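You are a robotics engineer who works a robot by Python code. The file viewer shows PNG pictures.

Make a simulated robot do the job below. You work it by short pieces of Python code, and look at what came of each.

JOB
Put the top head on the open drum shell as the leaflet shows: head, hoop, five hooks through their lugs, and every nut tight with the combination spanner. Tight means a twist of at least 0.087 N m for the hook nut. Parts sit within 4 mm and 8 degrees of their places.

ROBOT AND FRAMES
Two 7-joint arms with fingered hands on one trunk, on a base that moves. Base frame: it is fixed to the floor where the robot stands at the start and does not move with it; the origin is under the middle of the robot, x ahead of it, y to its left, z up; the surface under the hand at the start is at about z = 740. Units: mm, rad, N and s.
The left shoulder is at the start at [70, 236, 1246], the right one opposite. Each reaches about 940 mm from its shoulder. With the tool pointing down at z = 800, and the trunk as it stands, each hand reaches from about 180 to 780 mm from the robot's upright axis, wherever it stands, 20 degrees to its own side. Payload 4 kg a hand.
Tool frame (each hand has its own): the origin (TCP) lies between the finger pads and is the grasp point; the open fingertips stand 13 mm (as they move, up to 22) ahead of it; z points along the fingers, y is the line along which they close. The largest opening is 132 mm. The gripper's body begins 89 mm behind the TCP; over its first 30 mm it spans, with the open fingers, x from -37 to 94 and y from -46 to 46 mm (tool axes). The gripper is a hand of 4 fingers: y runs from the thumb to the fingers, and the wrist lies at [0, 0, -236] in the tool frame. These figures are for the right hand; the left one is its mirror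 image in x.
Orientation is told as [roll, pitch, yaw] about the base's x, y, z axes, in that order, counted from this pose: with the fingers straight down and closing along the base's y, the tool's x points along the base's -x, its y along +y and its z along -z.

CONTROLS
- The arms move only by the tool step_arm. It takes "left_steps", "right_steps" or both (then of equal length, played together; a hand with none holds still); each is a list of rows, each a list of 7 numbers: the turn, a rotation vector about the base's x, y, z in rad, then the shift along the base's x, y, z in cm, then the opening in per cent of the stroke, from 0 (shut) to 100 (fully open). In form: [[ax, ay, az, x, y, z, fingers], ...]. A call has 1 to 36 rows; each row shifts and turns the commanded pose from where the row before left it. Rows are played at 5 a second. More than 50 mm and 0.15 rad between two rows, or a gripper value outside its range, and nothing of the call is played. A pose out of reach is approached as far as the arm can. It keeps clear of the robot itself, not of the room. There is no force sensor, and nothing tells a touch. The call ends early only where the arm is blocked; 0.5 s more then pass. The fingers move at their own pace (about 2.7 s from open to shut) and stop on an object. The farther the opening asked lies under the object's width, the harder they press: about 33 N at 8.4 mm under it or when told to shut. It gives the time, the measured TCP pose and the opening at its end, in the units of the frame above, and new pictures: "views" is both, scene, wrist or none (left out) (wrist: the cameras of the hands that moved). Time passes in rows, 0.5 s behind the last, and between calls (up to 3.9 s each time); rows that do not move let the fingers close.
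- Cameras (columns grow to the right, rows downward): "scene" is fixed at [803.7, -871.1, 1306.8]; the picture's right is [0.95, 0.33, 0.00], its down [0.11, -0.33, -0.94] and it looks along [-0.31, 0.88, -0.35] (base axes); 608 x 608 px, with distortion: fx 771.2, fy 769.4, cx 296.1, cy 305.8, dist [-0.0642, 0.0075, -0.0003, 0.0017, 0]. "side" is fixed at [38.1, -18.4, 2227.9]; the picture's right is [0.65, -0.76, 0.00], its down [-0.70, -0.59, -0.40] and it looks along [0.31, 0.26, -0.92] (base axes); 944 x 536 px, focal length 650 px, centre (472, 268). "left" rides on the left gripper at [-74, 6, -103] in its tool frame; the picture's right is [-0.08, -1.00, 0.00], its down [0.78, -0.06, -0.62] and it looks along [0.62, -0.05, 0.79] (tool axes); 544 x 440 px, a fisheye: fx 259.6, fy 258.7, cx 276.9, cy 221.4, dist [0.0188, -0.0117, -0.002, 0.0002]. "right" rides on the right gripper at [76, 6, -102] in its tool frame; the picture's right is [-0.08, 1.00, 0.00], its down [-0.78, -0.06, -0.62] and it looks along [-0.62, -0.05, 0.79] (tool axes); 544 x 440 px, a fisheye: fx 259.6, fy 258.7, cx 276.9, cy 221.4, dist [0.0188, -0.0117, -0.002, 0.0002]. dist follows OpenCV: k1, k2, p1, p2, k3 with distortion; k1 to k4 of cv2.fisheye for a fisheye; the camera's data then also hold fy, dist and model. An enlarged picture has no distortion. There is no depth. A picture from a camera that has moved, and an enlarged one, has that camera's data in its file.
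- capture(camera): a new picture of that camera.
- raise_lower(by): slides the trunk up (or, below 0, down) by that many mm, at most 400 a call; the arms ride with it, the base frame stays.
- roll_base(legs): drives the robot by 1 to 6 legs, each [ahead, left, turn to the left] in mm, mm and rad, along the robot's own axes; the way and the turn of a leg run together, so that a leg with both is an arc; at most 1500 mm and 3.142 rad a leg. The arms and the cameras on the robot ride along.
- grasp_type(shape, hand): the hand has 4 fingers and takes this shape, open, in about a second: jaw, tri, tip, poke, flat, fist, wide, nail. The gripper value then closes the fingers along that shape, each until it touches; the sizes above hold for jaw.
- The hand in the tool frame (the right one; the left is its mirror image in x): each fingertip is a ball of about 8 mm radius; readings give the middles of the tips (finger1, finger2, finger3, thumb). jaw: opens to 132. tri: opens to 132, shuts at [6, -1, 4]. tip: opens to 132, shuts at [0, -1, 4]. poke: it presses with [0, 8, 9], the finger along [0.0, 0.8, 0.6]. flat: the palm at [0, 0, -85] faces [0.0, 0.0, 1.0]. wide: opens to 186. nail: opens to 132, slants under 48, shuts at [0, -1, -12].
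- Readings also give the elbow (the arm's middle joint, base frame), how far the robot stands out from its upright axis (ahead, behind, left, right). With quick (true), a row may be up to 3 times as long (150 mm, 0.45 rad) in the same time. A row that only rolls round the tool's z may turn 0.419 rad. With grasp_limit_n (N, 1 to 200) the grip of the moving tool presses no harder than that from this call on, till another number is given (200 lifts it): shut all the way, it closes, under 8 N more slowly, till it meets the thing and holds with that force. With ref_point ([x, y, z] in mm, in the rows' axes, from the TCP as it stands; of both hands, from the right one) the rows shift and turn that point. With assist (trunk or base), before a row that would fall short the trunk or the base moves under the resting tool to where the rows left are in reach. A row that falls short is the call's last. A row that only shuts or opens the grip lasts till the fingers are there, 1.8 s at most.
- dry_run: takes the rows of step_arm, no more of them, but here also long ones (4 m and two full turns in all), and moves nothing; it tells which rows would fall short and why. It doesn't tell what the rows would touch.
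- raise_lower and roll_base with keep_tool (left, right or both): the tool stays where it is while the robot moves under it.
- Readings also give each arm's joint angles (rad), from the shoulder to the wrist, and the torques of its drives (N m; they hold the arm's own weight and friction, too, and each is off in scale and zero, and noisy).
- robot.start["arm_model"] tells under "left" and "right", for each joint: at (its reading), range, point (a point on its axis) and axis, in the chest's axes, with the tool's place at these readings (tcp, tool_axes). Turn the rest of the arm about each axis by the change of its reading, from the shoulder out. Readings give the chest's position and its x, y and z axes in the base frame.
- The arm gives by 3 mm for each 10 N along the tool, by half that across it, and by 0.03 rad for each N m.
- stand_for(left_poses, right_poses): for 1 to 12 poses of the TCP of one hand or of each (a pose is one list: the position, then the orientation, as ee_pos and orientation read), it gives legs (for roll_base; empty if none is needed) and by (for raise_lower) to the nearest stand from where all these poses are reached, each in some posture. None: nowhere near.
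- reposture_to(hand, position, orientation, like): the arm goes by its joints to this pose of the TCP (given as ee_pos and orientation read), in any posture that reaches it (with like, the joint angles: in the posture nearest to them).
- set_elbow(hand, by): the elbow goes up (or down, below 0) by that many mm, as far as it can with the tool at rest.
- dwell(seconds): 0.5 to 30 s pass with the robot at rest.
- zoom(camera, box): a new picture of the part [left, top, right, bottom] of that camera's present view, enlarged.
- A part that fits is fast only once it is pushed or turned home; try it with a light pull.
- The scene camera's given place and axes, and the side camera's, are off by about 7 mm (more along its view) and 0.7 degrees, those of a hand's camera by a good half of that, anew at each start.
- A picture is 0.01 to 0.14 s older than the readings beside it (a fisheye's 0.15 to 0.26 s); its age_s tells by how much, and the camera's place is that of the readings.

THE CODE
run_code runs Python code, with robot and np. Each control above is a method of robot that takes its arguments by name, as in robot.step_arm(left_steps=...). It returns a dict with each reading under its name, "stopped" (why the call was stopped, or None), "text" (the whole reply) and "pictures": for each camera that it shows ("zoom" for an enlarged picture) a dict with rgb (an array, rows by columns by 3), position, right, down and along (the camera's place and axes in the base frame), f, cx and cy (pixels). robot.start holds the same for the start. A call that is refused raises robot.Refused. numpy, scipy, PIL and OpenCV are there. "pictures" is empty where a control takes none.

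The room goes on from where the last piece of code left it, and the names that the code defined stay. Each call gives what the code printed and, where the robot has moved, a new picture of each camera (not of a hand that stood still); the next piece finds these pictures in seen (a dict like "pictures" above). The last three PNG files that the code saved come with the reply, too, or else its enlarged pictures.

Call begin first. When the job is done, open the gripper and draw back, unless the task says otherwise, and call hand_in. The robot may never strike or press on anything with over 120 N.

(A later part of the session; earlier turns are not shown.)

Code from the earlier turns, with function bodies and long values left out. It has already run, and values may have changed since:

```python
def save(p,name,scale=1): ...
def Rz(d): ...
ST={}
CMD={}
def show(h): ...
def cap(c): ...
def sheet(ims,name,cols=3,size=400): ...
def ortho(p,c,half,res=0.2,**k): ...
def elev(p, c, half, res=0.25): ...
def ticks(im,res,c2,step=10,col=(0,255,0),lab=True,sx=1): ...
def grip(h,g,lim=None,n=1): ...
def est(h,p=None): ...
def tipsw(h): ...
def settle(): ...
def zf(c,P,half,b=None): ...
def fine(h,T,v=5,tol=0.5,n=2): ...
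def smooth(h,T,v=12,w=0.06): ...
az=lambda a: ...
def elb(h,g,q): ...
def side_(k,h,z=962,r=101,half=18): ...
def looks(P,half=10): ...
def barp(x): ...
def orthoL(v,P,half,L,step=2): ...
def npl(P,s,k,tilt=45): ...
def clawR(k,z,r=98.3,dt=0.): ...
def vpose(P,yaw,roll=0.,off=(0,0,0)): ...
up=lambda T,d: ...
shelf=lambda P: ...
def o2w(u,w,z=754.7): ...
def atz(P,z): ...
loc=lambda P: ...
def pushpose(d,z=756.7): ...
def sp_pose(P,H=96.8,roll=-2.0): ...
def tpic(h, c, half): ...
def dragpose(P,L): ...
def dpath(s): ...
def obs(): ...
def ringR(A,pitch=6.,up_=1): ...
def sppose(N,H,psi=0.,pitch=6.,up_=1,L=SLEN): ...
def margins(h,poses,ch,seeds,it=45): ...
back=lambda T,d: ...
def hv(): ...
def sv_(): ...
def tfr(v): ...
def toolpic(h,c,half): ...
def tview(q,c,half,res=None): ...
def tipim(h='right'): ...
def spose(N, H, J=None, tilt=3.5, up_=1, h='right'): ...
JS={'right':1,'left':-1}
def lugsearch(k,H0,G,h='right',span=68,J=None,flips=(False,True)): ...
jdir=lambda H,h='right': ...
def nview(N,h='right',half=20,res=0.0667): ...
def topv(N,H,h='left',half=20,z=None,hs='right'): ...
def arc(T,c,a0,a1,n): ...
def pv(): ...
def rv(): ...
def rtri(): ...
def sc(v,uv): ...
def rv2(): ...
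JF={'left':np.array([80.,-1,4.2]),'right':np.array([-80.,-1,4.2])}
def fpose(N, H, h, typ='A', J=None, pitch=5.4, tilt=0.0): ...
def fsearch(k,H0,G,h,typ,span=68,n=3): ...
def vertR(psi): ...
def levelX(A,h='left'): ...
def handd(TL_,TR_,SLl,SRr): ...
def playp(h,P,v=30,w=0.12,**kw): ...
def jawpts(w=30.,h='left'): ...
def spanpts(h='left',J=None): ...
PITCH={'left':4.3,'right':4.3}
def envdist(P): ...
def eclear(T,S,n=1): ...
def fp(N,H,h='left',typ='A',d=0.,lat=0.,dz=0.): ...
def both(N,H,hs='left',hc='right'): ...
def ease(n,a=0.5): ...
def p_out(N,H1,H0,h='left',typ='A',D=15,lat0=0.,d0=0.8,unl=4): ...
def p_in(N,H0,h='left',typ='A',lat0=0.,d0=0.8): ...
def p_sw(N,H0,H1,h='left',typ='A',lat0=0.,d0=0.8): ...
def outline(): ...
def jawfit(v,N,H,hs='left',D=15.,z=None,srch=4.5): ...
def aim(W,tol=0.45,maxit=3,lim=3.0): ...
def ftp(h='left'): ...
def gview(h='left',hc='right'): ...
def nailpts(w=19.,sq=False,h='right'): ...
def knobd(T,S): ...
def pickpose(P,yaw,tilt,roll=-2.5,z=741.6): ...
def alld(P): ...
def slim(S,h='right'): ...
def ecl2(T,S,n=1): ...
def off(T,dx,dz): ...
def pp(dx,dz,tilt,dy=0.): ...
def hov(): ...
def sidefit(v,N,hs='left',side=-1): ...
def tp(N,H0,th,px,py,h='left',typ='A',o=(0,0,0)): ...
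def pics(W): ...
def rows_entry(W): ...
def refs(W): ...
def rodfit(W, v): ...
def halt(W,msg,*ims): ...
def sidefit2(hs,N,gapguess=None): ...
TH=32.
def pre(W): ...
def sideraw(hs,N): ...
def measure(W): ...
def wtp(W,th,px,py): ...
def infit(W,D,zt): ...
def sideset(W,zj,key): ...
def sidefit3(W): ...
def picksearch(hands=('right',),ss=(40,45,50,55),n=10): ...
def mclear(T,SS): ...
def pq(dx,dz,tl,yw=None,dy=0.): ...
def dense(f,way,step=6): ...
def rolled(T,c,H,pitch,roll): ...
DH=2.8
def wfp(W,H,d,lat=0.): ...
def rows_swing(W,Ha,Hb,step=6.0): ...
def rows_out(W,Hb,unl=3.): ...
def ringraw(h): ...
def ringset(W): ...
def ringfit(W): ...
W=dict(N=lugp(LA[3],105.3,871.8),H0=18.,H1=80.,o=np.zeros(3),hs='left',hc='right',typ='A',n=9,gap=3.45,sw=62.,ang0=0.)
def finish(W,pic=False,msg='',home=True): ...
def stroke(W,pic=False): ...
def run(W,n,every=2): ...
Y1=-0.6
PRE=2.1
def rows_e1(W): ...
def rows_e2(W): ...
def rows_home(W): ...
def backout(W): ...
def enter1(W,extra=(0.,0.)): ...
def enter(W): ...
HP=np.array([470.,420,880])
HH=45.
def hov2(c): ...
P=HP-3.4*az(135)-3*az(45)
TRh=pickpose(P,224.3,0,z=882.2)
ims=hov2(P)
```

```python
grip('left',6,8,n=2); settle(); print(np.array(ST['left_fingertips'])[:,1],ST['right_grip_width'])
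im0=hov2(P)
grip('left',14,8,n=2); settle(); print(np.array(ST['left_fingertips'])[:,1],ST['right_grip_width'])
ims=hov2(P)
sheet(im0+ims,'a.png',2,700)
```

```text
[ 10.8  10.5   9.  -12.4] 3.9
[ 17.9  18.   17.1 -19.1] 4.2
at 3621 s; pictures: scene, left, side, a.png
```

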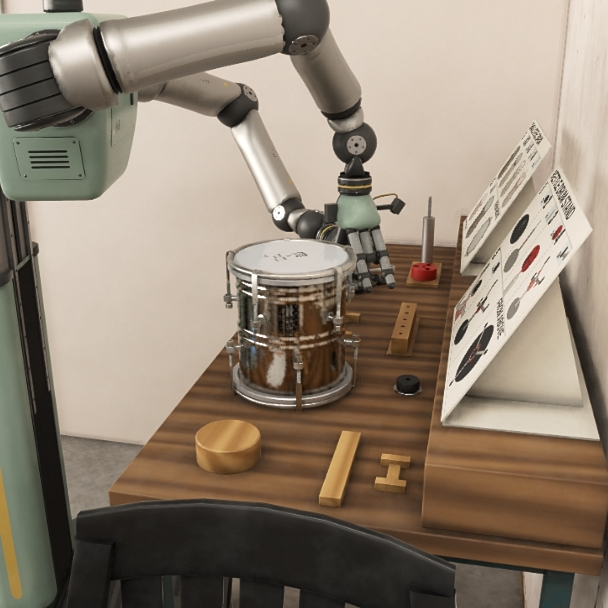

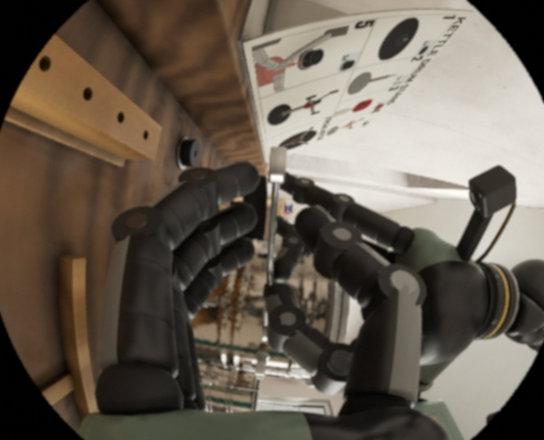

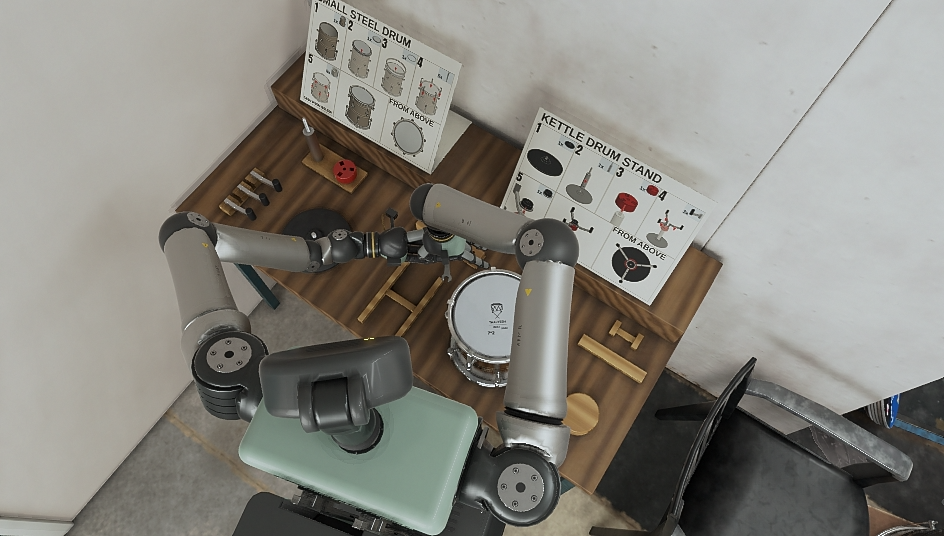

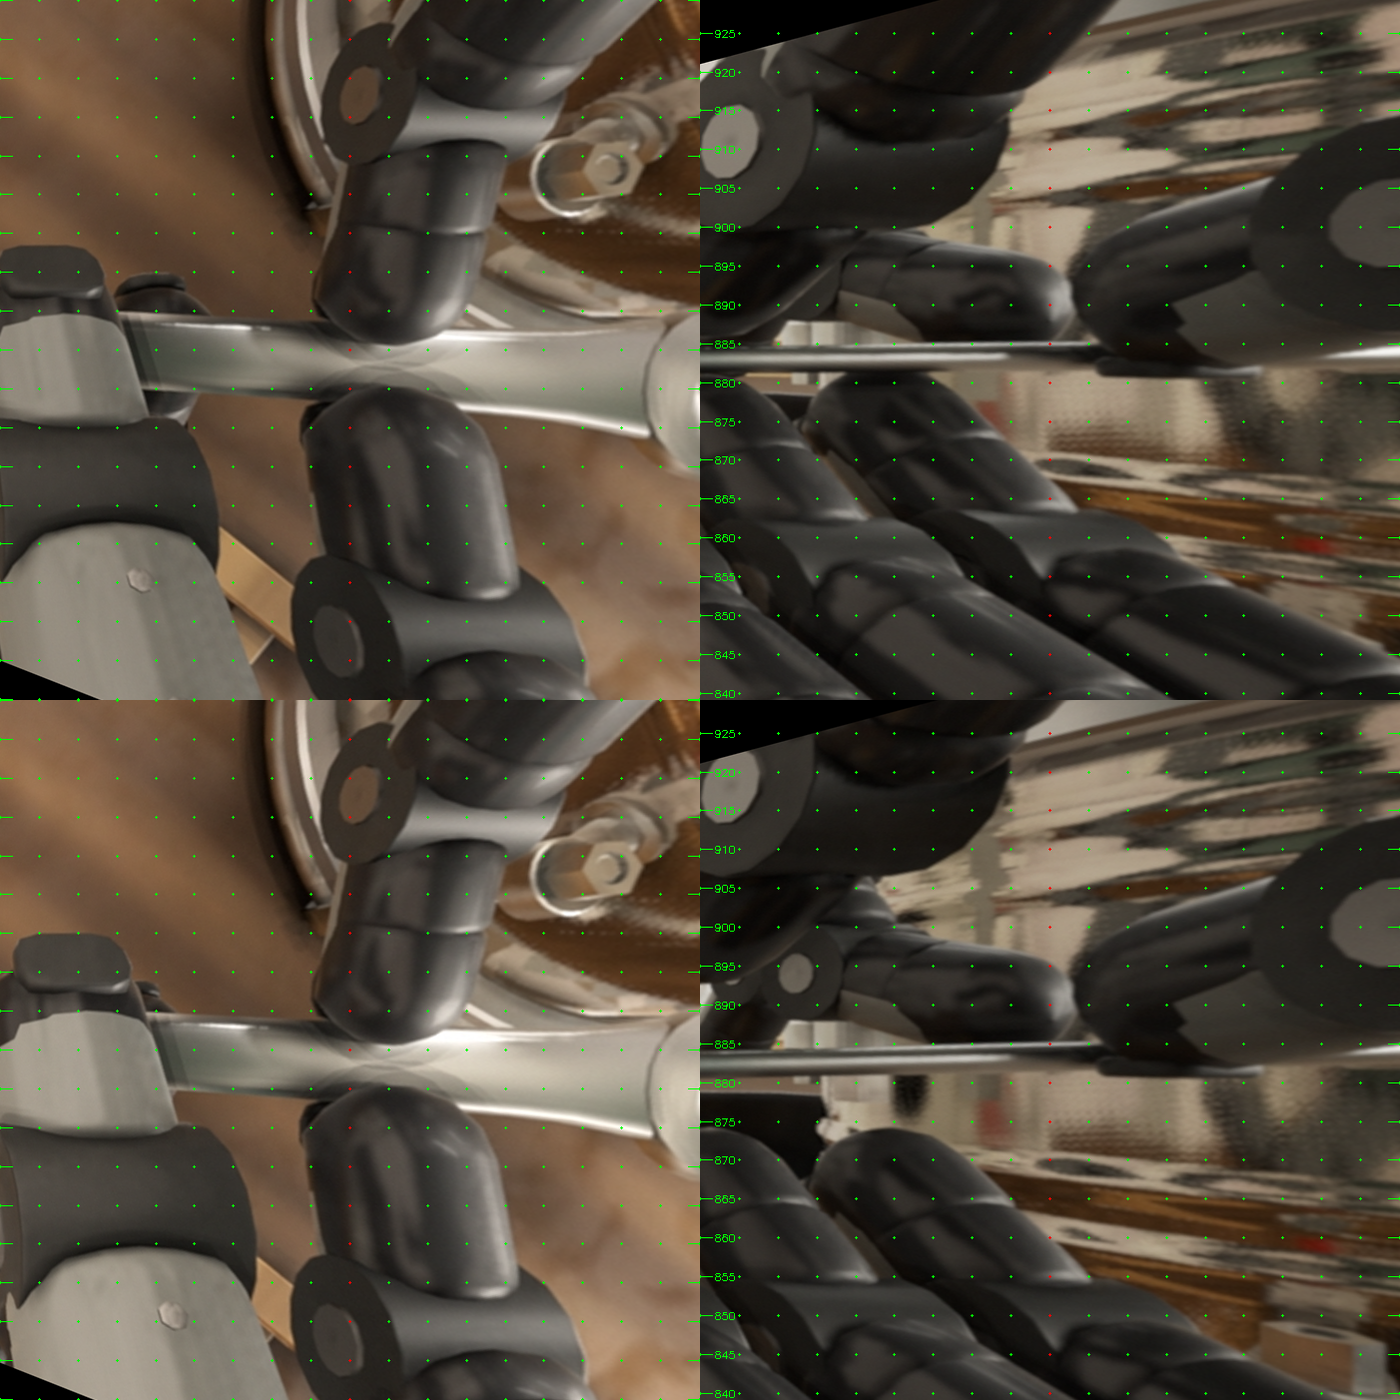

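```python
import linecache,re
keys=sorted([k for k in linecache.cache if re.match(r'.*code\d+',k)],key=lambda k:int(re.findall(r'\d+',k)[-1]))
print(len(keys),keys[:2],keys[-2:])
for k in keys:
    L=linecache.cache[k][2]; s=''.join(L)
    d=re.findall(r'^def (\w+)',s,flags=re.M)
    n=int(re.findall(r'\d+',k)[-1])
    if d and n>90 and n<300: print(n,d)
```

```text
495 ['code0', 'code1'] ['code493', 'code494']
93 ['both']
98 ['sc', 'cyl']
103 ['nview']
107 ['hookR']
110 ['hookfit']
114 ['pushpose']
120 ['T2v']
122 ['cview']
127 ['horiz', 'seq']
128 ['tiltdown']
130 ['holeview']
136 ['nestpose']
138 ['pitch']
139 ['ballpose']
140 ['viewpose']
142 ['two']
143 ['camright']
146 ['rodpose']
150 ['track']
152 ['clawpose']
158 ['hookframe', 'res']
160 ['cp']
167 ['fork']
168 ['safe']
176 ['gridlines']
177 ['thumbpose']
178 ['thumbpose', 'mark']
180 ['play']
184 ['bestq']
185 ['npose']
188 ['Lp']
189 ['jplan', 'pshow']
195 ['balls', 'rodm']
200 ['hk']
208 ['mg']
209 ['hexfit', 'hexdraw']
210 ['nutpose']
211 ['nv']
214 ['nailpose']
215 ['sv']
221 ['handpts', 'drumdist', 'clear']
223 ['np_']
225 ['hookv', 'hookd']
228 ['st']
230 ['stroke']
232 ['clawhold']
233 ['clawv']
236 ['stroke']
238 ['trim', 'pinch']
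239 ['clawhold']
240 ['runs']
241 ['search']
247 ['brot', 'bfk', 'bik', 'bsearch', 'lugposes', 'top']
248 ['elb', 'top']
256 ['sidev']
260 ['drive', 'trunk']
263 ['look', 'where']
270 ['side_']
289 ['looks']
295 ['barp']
at 3621 s; pictures: none, as the robot has not moved
```

```python
HH=43.0
RG=P+az(HH)*62; RG[2]=882.5
vr=zf('right',RG,30); vl=zf('left',RG,30)
a=ticks(ortho(vr,RG+[0,0,3.85],21,0.06,ex=-az(HH),ey=az(HH+90)),0.06,0,2,lab=False)
b=ticks(ortho(vl,RG,21,0.06,ex=az(HH+180),ey=(0,0,-1)),0.06,RG[2],2)
JW=P-az(HH)*60; JW[2]=884.5
vr2=zf('right',JW,30); vl2=zf('left',JW,30)
c=ticks(ortho(vr2,JW+[0,0,2.3],21,0.06,ex=-az(HH),ey=az(HH+90)),0.06,0,2,lab=False)
d=ticks(ortho(vl2,JW,21,0.06,ex=az(HH+180),ey=(0,0,-1)),0.06,JW[2],2)
sheet([a,b,c,d],'a.png',2,700); print(RG,JW,vr['position'],vl['position'])
```

```text
[515.627 457.758 882.5  ] [426.402 374.555 884.5  ] [523.652 462.502 989.238] [484.335 574.553 886.474]
at 3621 s; pictures: a.png
```

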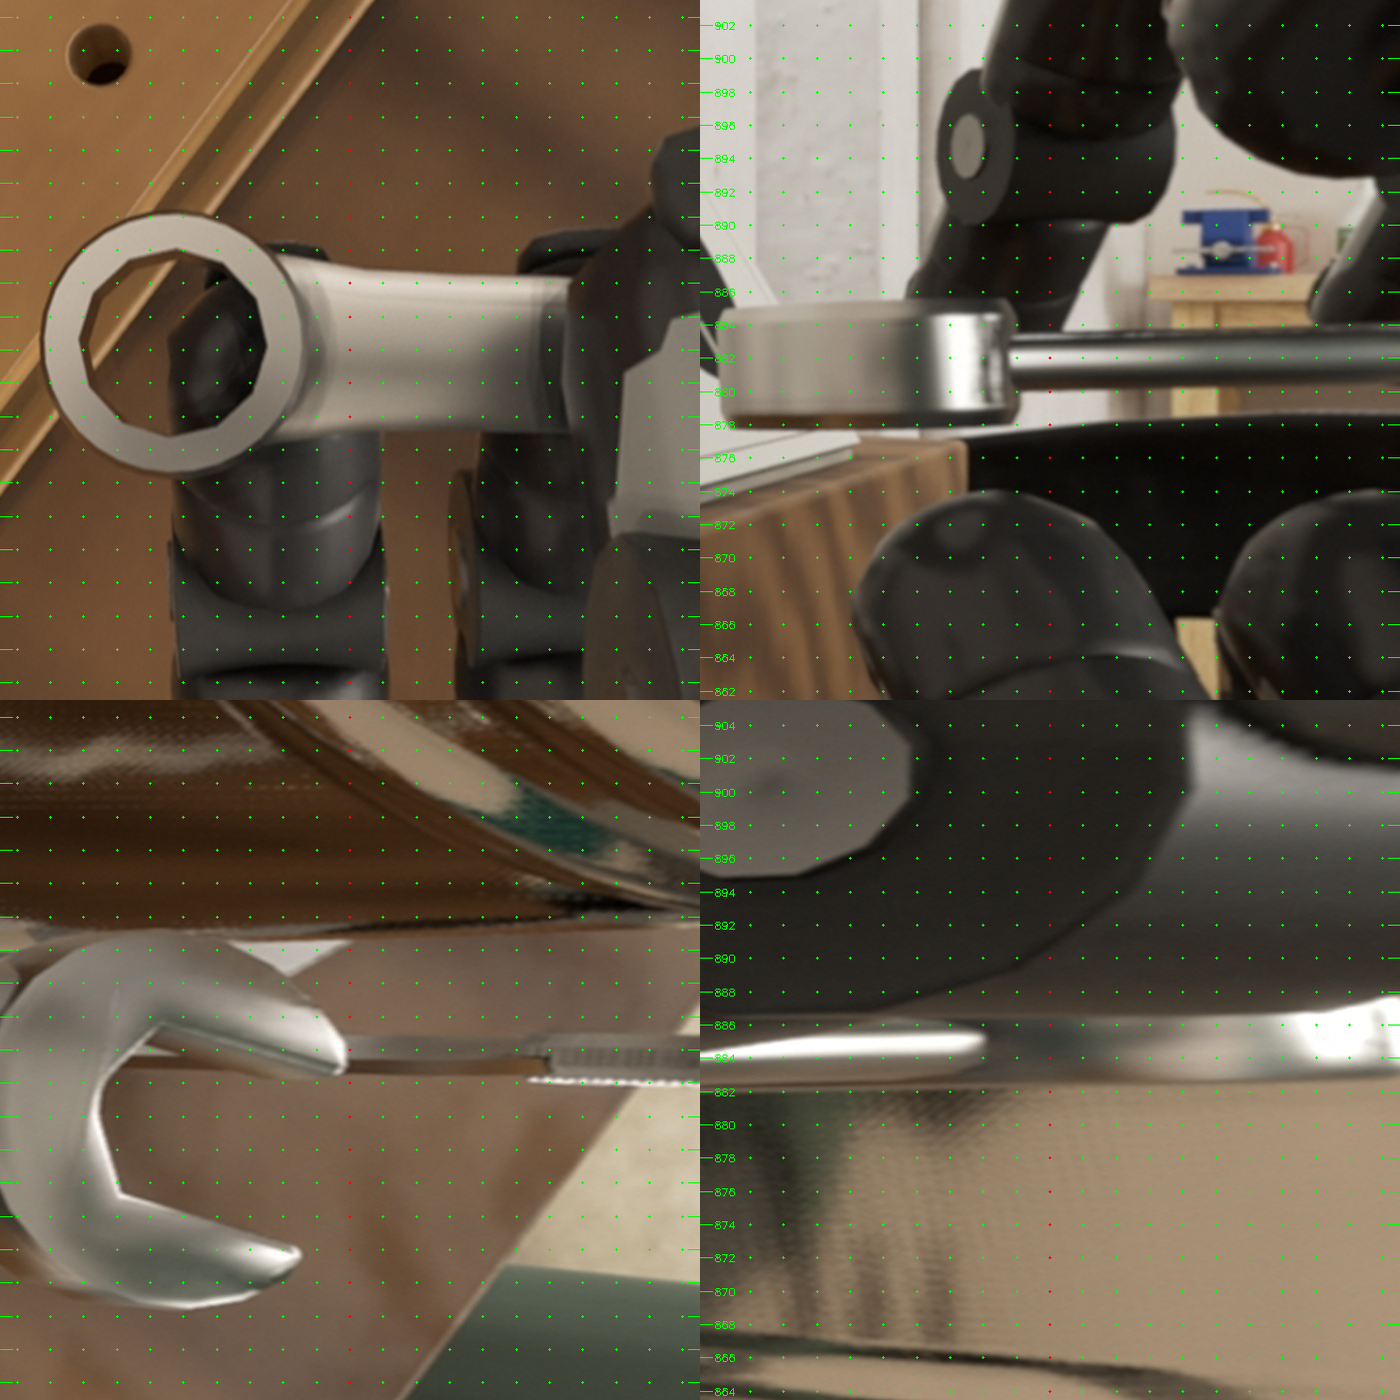

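```python
RG=P+72.6*az(43)-0.4*az(133); RG[2]=882.1; HH=40.7
JF['left']=np.array([101.,-0.8,4.8])
TLh=fp(RG-az(HH)*124,HH); print(TLh[0]-CMD['left'][0])
print(fine('left',TLh,v=3,tol=0.4,n=3))
def ringv():
    vr=zf('right',RG,30); vl=zf('left',RG,30)
    t,R=est('left'); f1=t+R@np.array(ST['left_fingertips'])[0]
    a=ticks(ortho(vr,np.r_[RG[:2],RG[2]+3.5],21,0.06,ex=-az(HH),ey=az(HH+90)),0.06,0,2,lab=False)
    a2=ticks(ortho(vr,np.r_[RG[:2],f1[2]],21,0.06,ex=-az(HH),ey=az(HH+90)),0.06,0,2,lab=False)
    b=ticks(ortho(vl,RG,21,0.06,ex=az(HH+180),ey=(0,0,-1)),0.06,RG[2],2)
    print('f1-RG',(f1-RG)@az(HH),(f1-RG)@az(HH+90),(f1-RG)[2]); return [a,a2,b]
sheet(ringv()+hov()[:1],'a.png',2,700)
```

```text
[ 4.557  3.18  -1.366]
[0.81  0.396 0.78 ]
f1-RG 0.994042076463591 1.086347413740018 -17.984478480635403
at 3625 s; pictures: scene, left, side, a.png
```

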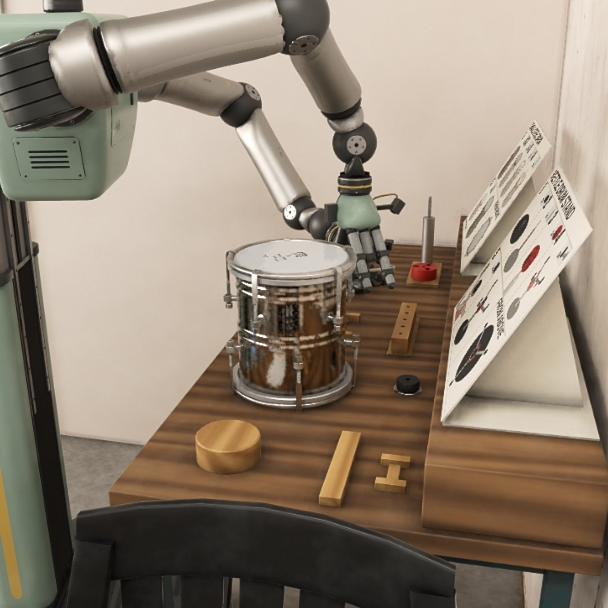

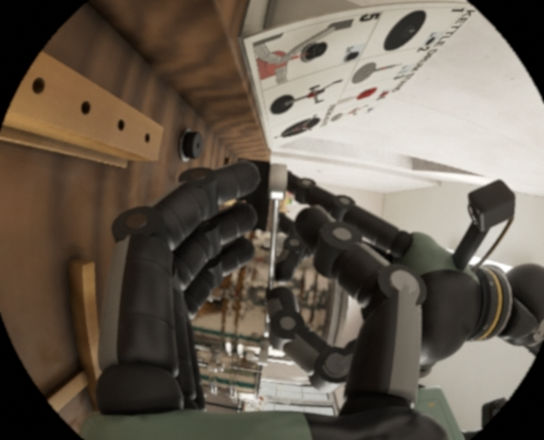

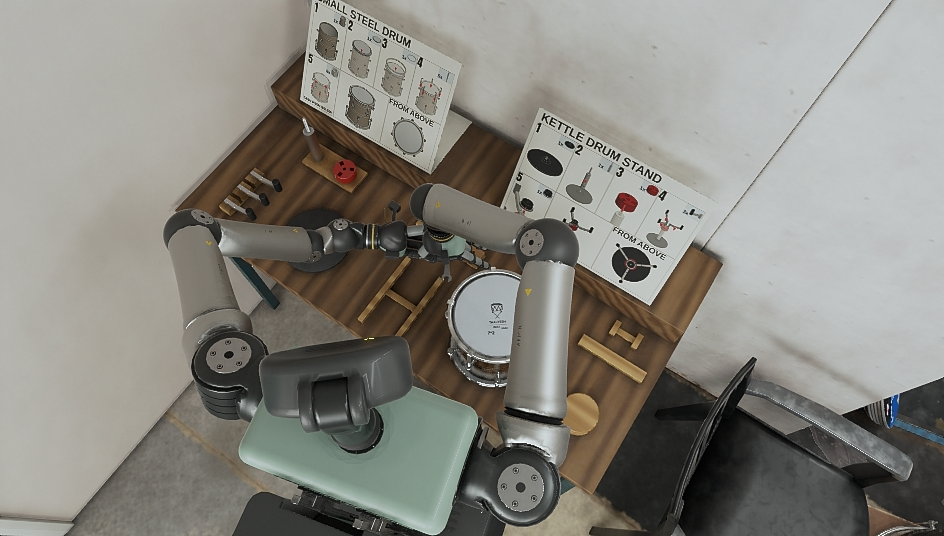

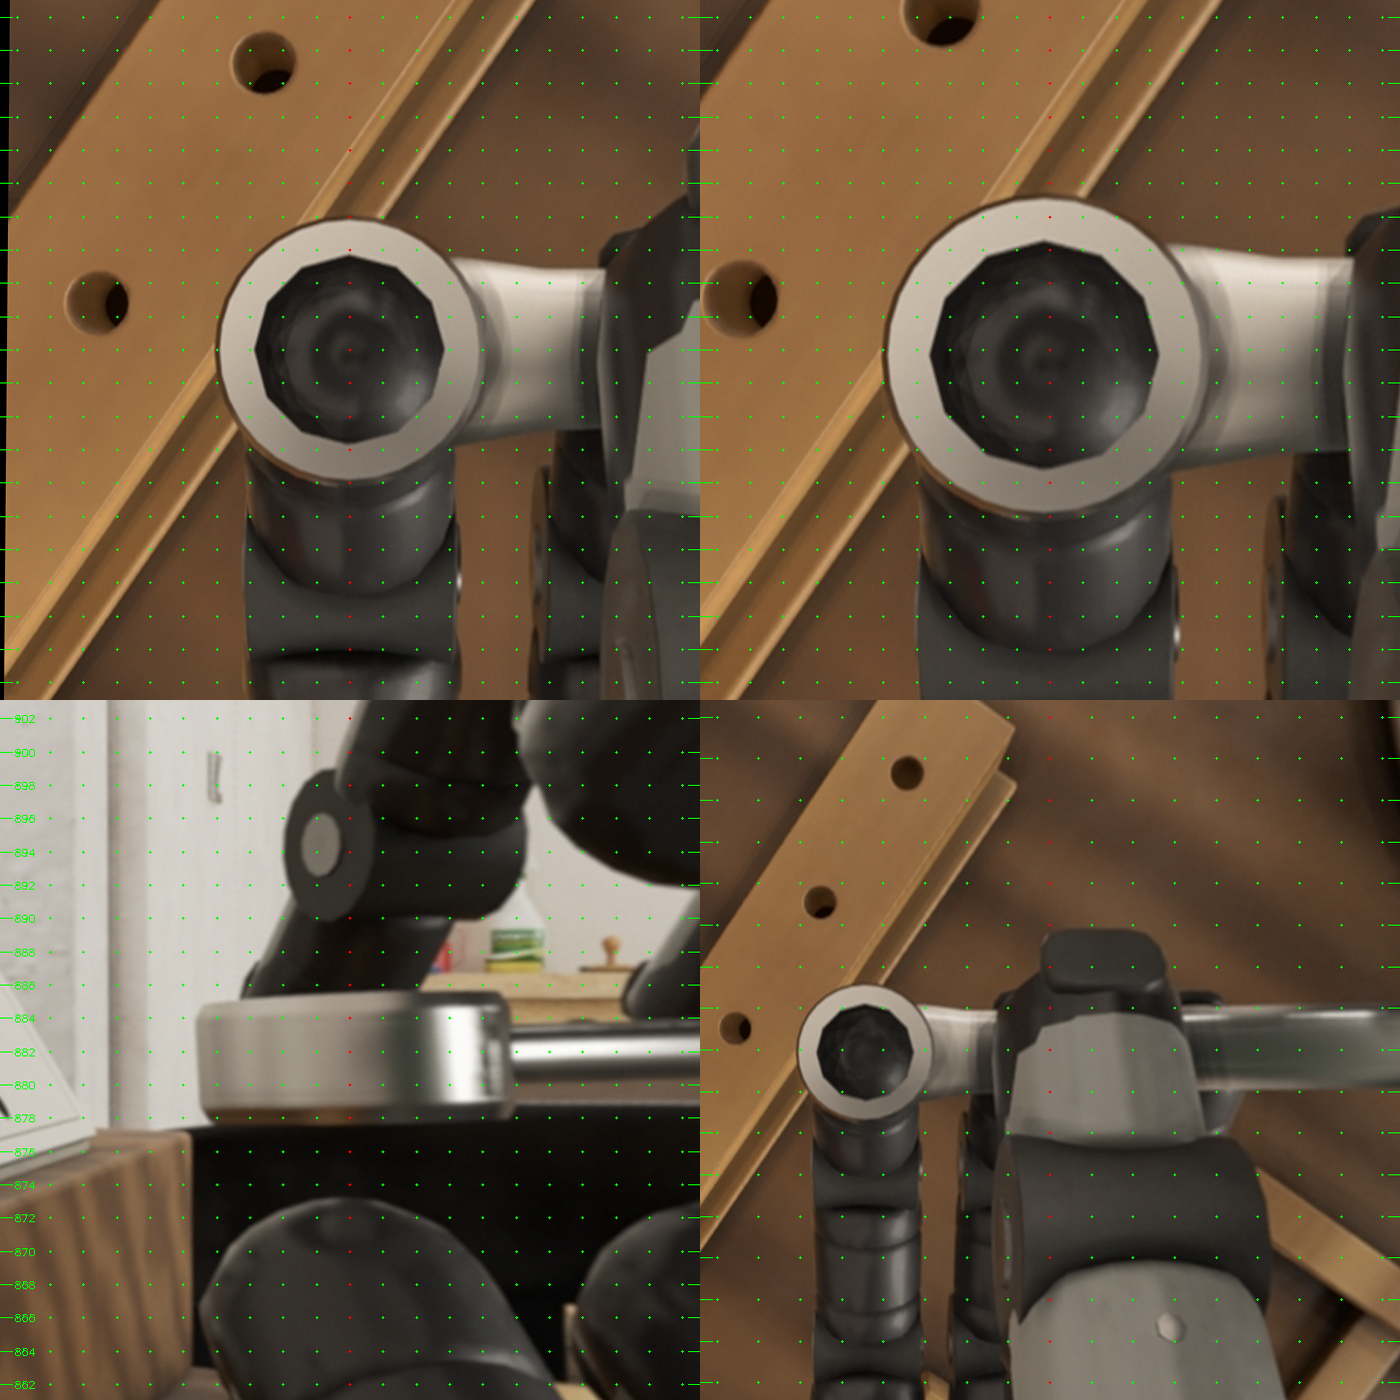

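```python
grip('left',0,8,n=2); settle(); settle(); print(np.array(ST['left_fingertips']),ST['right_grip_width'])
sheet(ringv()+hov()[:1],'a.png',2,700)
```

```text
[[-22.5   8.8   4.3]
 [ -0.2   6.7   6.5]
 [ 22.8   7.3   4.8]
 [ -0.4 -10.    2.7]] 4.1
f1-RG 0.22768024787079538 1.141572591088805 -9.027491174840748
at 3628 s; pictures: scene, left, side, a.png
```

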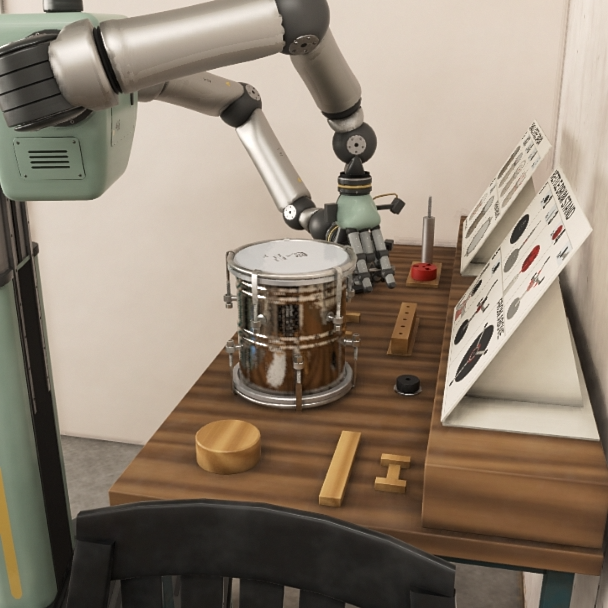

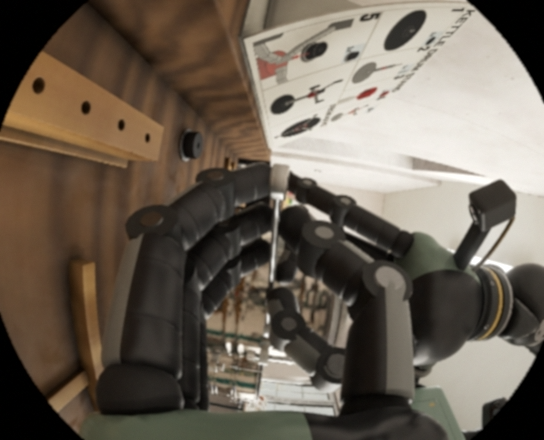

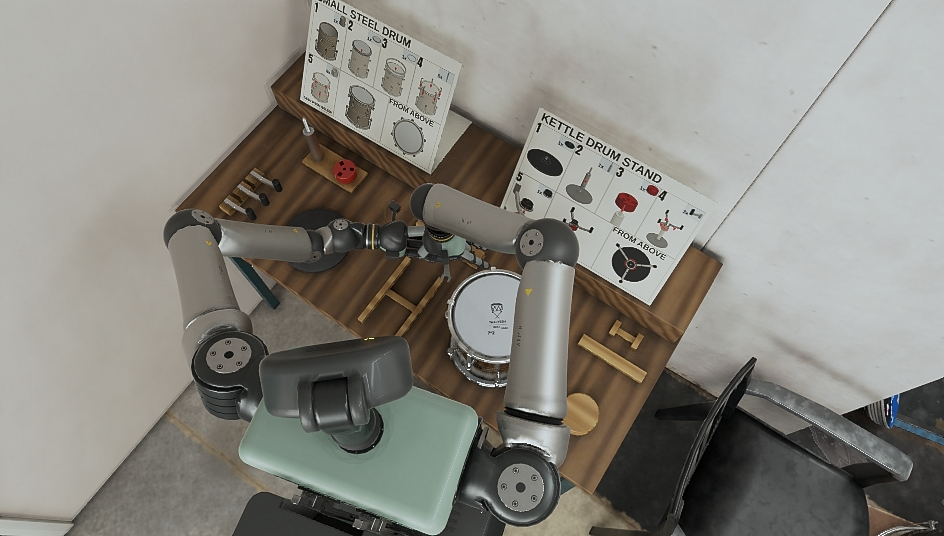

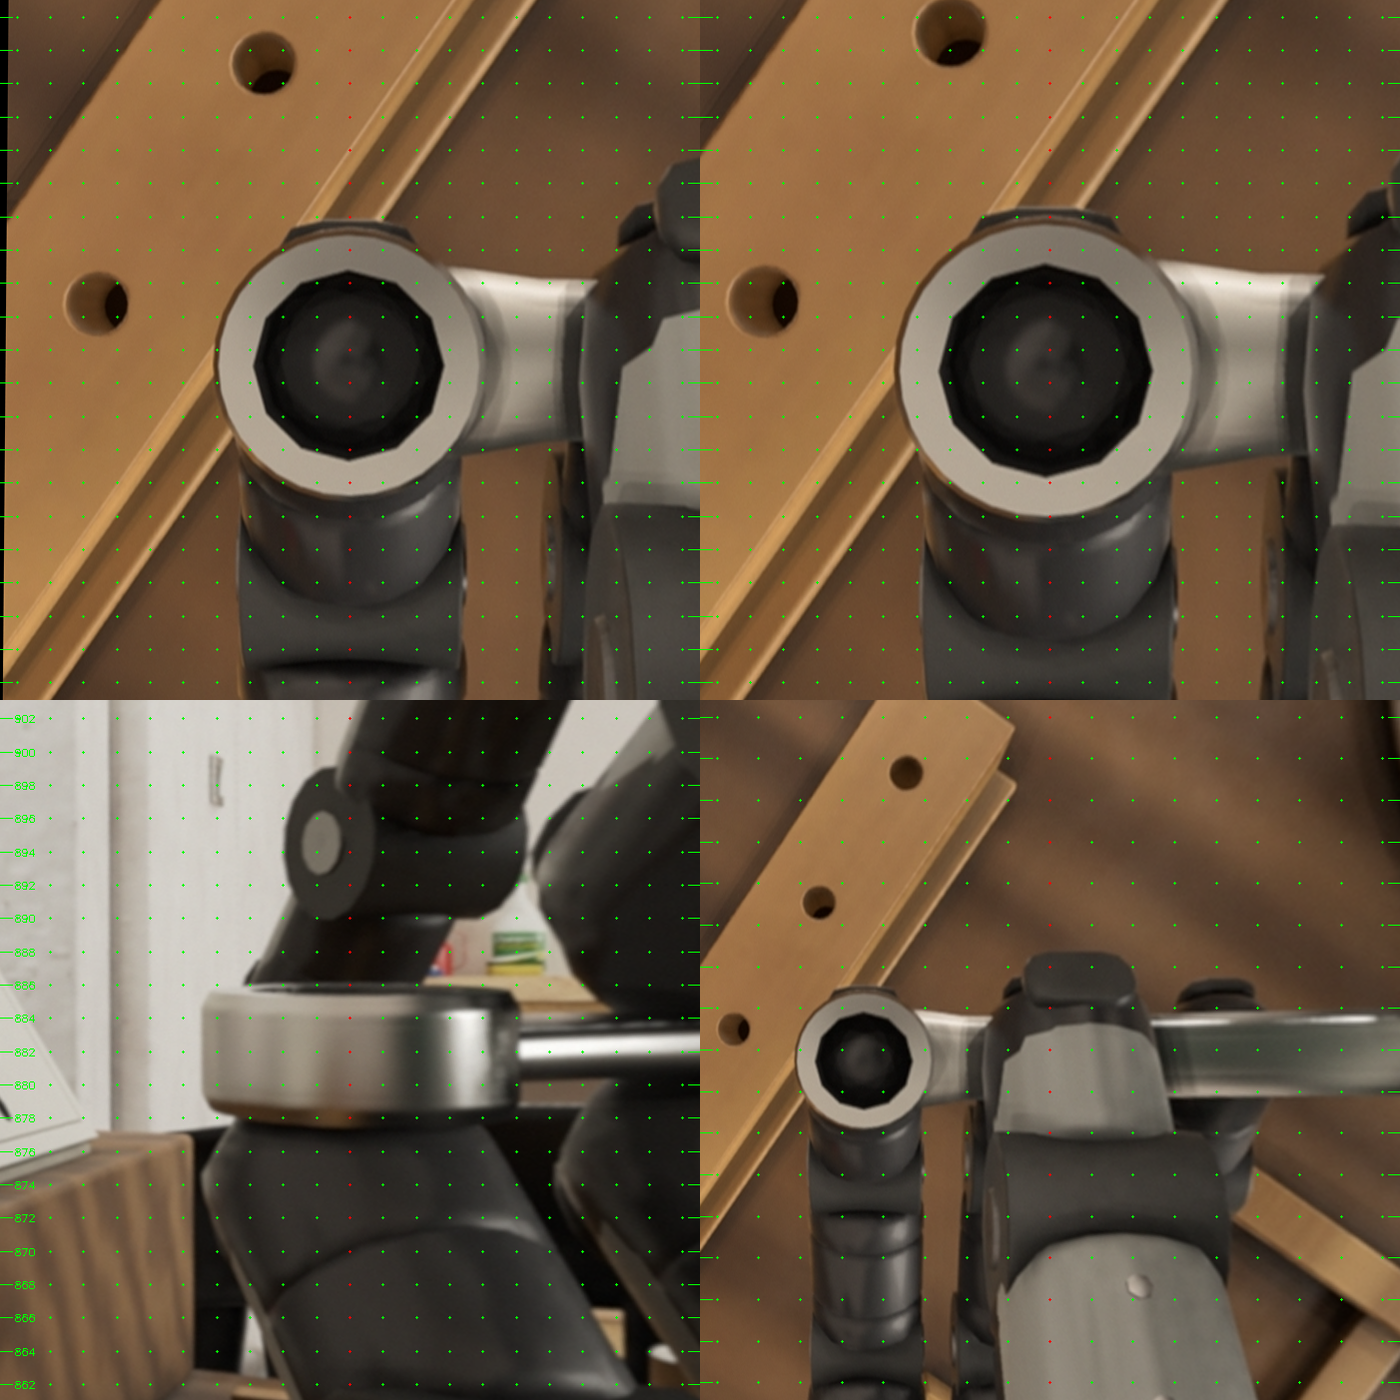

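```python
grip('right',7,5,n=2); grip('right',14,5,n=2); settle(); print(np.array(ST['left_fingertips']))
smooth('right',up(TRh,30),v=5); settle()
def jmeas(h='left',o='right'):
    t,R=est(h); J0=t+R@JF[h]; ex=R[:,0]*np.sign(JF[h][0]); ex=ex*[1,1,0]; ex/=np.linalg.norm(ex); H=np.degrees(np.arctan2(-ex[1],-ex[0]))
    vs=zf(h,J0,28); vt=zf(o,J0,28)
    b=ticks(elev(vs,J0,21,0.06),0.06,J0[2],2)
    f=jawfit(vt,J0+jdir(H,h)*15,H,h,z=J0[2]+2.15,srch=5)
    print('J0',J0,'H',H,{k:round(float(v),2) for k,v in f.items() if k!='im'},vt['position'],vs['position']); return [b,f['im']],J0,H,f,vt
ims,J0,H_,f,vt=jmeas(); print(np.array(ST['left_fingertips']))
sheet(ims+hov(),'a.png',2,700)
```

```text
[[-22.5   8.8   4.3]
 [ -0.2   6.7   6.5]
 [ 22.8   7.3   4.8]
 [ -0.4 -10.    2.7]]
J0 [430.262 384.28  883.12 ] H 40.62270767477536 {'lat': -0.06, 'dep': -1.0, 'ang': 1.0, 's': 2.48} [ 524.386  462.963 1019.138] [500.012 580.204 885.691]
[[-22.5   8.8   4.3]
 [ -0.2   6.7   6.5]
 [ 22.8   7.3   4.8]
 [ -0.4 -10.    2.7]]
at 3633 s; pictures: scene, right, side, a.png
```

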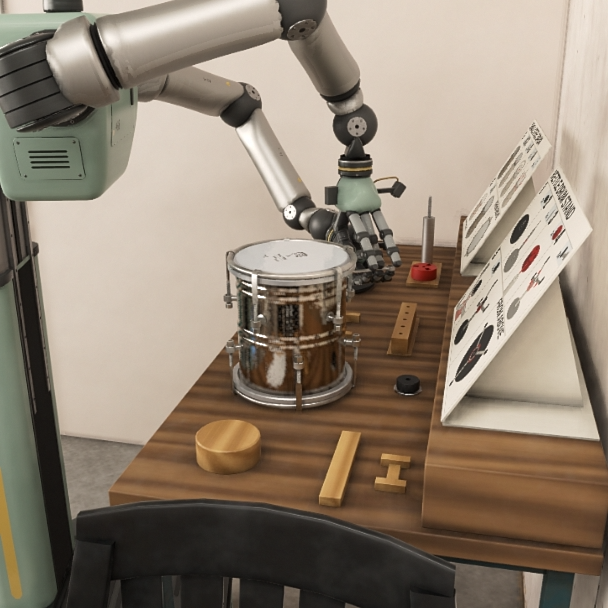

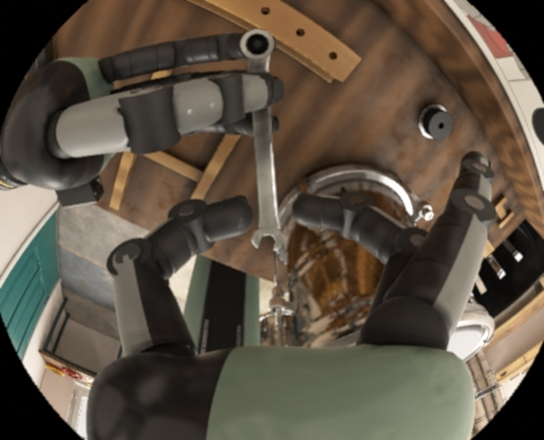

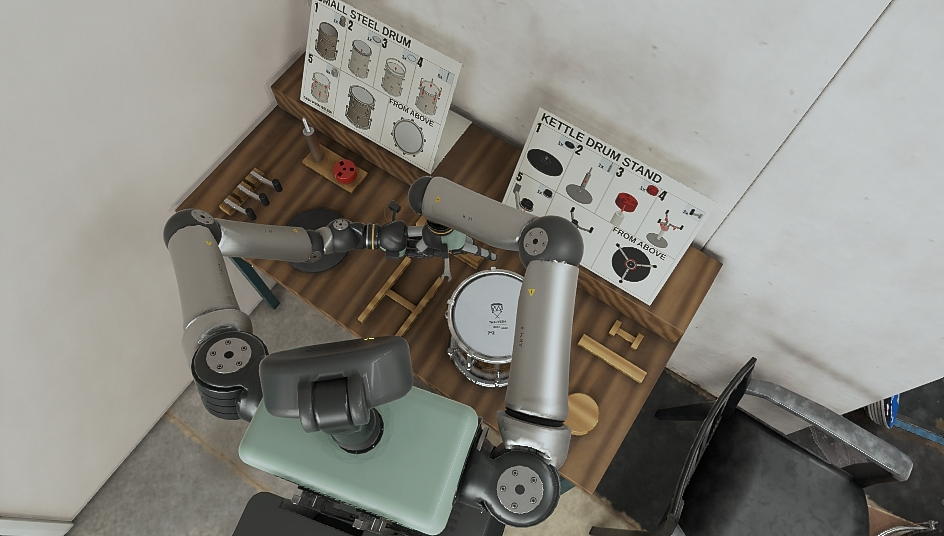

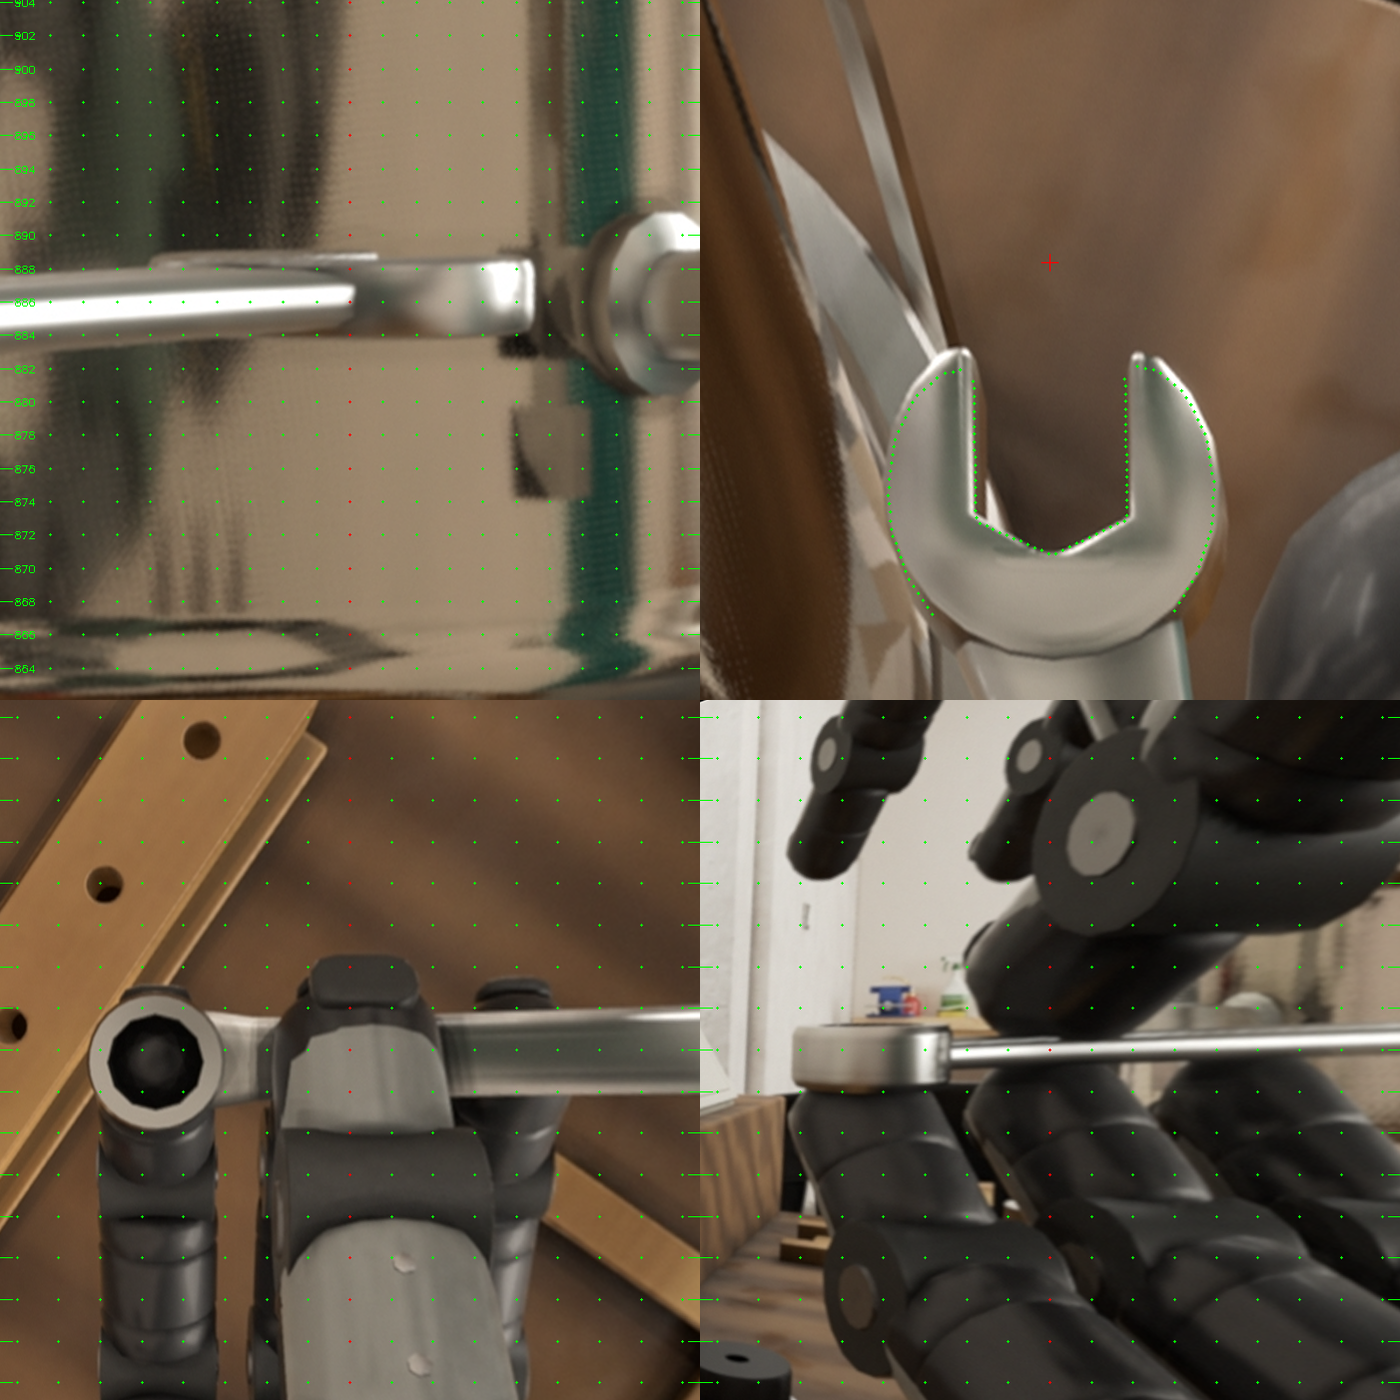

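```python
f=jawfit(vt,J0+jdir(H_,'left')*15,H_,'left',z=886.2+2.15,srch=5); print({k:round(float(v),2) for k,v in f.items() if k!='im'})
t,R=est('left'); j=jdir(H_,'left'); Jt=J0-j*f['dep']+Rz(90)@j*f['lat']; Jt[2]=886.2
print(R.T@(Jt-t)); save(f['im'],'a.png')
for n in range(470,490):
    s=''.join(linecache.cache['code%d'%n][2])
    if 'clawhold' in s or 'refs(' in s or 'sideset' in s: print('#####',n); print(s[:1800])
print(W.keys()); print({k:v for k,v in W.items() if k in('N','N0','H0','H1','o','mb','rel0','ang0','low','zc','gap','n','sw','lugmax','latmax','scmin')},TH,Y1,PRE,DH)
```

```text
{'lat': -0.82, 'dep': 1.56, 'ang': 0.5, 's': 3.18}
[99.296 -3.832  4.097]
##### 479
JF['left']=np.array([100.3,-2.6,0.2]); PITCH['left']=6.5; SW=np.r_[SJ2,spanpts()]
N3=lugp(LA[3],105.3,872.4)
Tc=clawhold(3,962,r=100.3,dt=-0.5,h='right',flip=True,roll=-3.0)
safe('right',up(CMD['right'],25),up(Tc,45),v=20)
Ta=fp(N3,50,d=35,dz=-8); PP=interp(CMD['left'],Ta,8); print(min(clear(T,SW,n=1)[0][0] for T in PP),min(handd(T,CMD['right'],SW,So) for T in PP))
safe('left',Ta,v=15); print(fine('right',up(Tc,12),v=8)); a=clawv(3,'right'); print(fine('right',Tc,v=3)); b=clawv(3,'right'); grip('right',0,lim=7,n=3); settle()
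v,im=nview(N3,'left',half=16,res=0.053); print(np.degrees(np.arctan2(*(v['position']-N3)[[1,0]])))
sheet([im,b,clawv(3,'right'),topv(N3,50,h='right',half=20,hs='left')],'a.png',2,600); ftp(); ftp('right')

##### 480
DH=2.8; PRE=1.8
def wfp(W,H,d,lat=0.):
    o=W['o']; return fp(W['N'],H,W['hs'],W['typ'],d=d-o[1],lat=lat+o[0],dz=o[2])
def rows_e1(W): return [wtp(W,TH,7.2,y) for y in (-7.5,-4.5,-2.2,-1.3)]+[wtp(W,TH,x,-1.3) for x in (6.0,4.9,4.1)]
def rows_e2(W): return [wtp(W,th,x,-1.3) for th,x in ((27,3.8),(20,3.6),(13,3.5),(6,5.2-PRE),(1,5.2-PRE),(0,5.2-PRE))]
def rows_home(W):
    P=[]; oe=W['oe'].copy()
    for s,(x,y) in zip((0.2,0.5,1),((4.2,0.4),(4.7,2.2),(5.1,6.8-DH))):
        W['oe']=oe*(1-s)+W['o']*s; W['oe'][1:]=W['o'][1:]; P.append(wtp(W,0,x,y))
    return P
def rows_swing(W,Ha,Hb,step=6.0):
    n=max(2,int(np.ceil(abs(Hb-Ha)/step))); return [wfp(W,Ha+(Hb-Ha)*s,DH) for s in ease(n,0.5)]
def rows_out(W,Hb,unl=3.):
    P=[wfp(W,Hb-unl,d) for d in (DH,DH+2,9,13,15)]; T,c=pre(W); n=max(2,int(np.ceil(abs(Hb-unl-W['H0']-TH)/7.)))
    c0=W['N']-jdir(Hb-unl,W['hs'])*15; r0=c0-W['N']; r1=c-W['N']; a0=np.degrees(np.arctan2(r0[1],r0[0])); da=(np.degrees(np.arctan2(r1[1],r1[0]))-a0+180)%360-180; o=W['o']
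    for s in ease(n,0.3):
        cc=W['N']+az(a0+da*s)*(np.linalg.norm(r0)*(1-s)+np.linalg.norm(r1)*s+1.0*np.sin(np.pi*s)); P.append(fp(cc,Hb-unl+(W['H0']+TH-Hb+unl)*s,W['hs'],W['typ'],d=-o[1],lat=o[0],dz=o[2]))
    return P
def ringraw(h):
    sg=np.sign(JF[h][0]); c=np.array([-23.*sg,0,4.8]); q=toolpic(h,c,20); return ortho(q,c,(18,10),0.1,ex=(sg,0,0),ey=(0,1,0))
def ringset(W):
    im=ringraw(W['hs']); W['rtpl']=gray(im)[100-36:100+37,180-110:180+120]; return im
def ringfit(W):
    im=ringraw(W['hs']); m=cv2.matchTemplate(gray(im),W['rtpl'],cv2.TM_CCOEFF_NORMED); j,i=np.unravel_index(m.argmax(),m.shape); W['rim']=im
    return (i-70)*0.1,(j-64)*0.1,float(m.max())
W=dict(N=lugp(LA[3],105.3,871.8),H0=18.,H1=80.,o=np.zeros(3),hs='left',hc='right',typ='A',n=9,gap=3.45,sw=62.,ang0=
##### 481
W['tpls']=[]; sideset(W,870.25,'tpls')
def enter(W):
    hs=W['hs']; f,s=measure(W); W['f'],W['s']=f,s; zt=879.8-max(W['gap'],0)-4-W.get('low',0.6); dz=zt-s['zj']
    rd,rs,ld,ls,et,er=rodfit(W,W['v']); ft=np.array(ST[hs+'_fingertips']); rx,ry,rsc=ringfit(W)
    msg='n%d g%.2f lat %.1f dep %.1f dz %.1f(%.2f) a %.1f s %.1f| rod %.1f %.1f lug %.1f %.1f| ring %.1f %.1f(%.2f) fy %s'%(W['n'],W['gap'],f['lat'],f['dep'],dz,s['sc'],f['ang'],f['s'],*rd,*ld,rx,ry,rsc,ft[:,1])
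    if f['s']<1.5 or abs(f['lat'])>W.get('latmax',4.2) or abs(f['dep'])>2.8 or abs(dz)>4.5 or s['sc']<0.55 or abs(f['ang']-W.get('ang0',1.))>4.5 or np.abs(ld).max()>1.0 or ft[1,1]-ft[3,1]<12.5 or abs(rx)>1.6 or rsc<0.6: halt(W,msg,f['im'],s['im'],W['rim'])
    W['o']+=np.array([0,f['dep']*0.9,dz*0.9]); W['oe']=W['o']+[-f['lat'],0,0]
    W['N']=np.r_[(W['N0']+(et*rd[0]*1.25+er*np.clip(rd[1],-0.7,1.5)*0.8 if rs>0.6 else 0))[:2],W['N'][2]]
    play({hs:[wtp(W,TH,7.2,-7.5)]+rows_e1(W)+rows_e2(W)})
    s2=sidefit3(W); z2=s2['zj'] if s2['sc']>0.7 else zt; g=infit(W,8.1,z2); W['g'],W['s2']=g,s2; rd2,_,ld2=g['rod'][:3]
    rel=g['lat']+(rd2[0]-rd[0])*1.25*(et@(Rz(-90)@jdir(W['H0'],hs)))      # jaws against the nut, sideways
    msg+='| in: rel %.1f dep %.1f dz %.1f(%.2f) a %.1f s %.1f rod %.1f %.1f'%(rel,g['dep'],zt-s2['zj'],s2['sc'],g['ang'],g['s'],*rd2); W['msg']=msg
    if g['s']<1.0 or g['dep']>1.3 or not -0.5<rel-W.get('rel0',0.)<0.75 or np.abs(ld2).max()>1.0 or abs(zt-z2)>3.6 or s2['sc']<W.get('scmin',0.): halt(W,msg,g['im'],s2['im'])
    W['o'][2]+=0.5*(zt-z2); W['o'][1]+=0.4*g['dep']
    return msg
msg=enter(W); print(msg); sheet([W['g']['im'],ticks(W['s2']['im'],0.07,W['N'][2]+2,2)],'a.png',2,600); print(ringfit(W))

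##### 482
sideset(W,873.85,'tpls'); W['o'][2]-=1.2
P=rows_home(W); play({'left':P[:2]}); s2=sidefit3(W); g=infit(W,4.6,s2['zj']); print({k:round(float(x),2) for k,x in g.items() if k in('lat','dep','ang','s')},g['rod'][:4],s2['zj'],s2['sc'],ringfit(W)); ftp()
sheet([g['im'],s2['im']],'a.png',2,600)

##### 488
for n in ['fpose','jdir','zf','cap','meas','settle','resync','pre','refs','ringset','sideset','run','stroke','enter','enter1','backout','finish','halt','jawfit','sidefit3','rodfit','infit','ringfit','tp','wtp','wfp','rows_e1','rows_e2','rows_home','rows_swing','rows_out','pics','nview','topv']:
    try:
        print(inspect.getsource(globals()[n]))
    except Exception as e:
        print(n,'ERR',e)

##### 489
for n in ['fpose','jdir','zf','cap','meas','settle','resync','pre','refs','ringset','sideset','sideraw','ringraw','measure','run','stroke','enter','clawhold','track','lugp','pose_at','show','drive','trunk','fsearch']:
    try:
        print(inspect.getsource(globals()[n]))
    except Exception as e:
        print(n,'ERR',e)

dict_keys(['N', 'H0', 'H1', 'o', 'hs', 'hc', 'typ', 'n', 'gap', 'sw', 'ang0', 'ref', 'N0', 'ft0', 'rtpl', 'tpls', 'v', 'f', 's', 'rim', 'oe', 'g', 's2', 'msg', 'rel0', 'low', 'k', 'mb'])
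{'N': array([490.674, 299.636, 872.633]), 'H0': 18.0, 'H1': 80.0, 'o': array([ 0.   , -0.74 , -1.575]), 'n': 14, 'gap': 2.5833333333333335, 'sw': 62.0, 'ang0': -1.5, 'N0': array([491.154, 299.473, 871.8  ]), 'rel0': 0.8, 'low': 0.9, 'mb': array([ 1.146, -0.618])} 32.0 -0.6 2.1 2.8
at 3633 s; pictures: a.png
```

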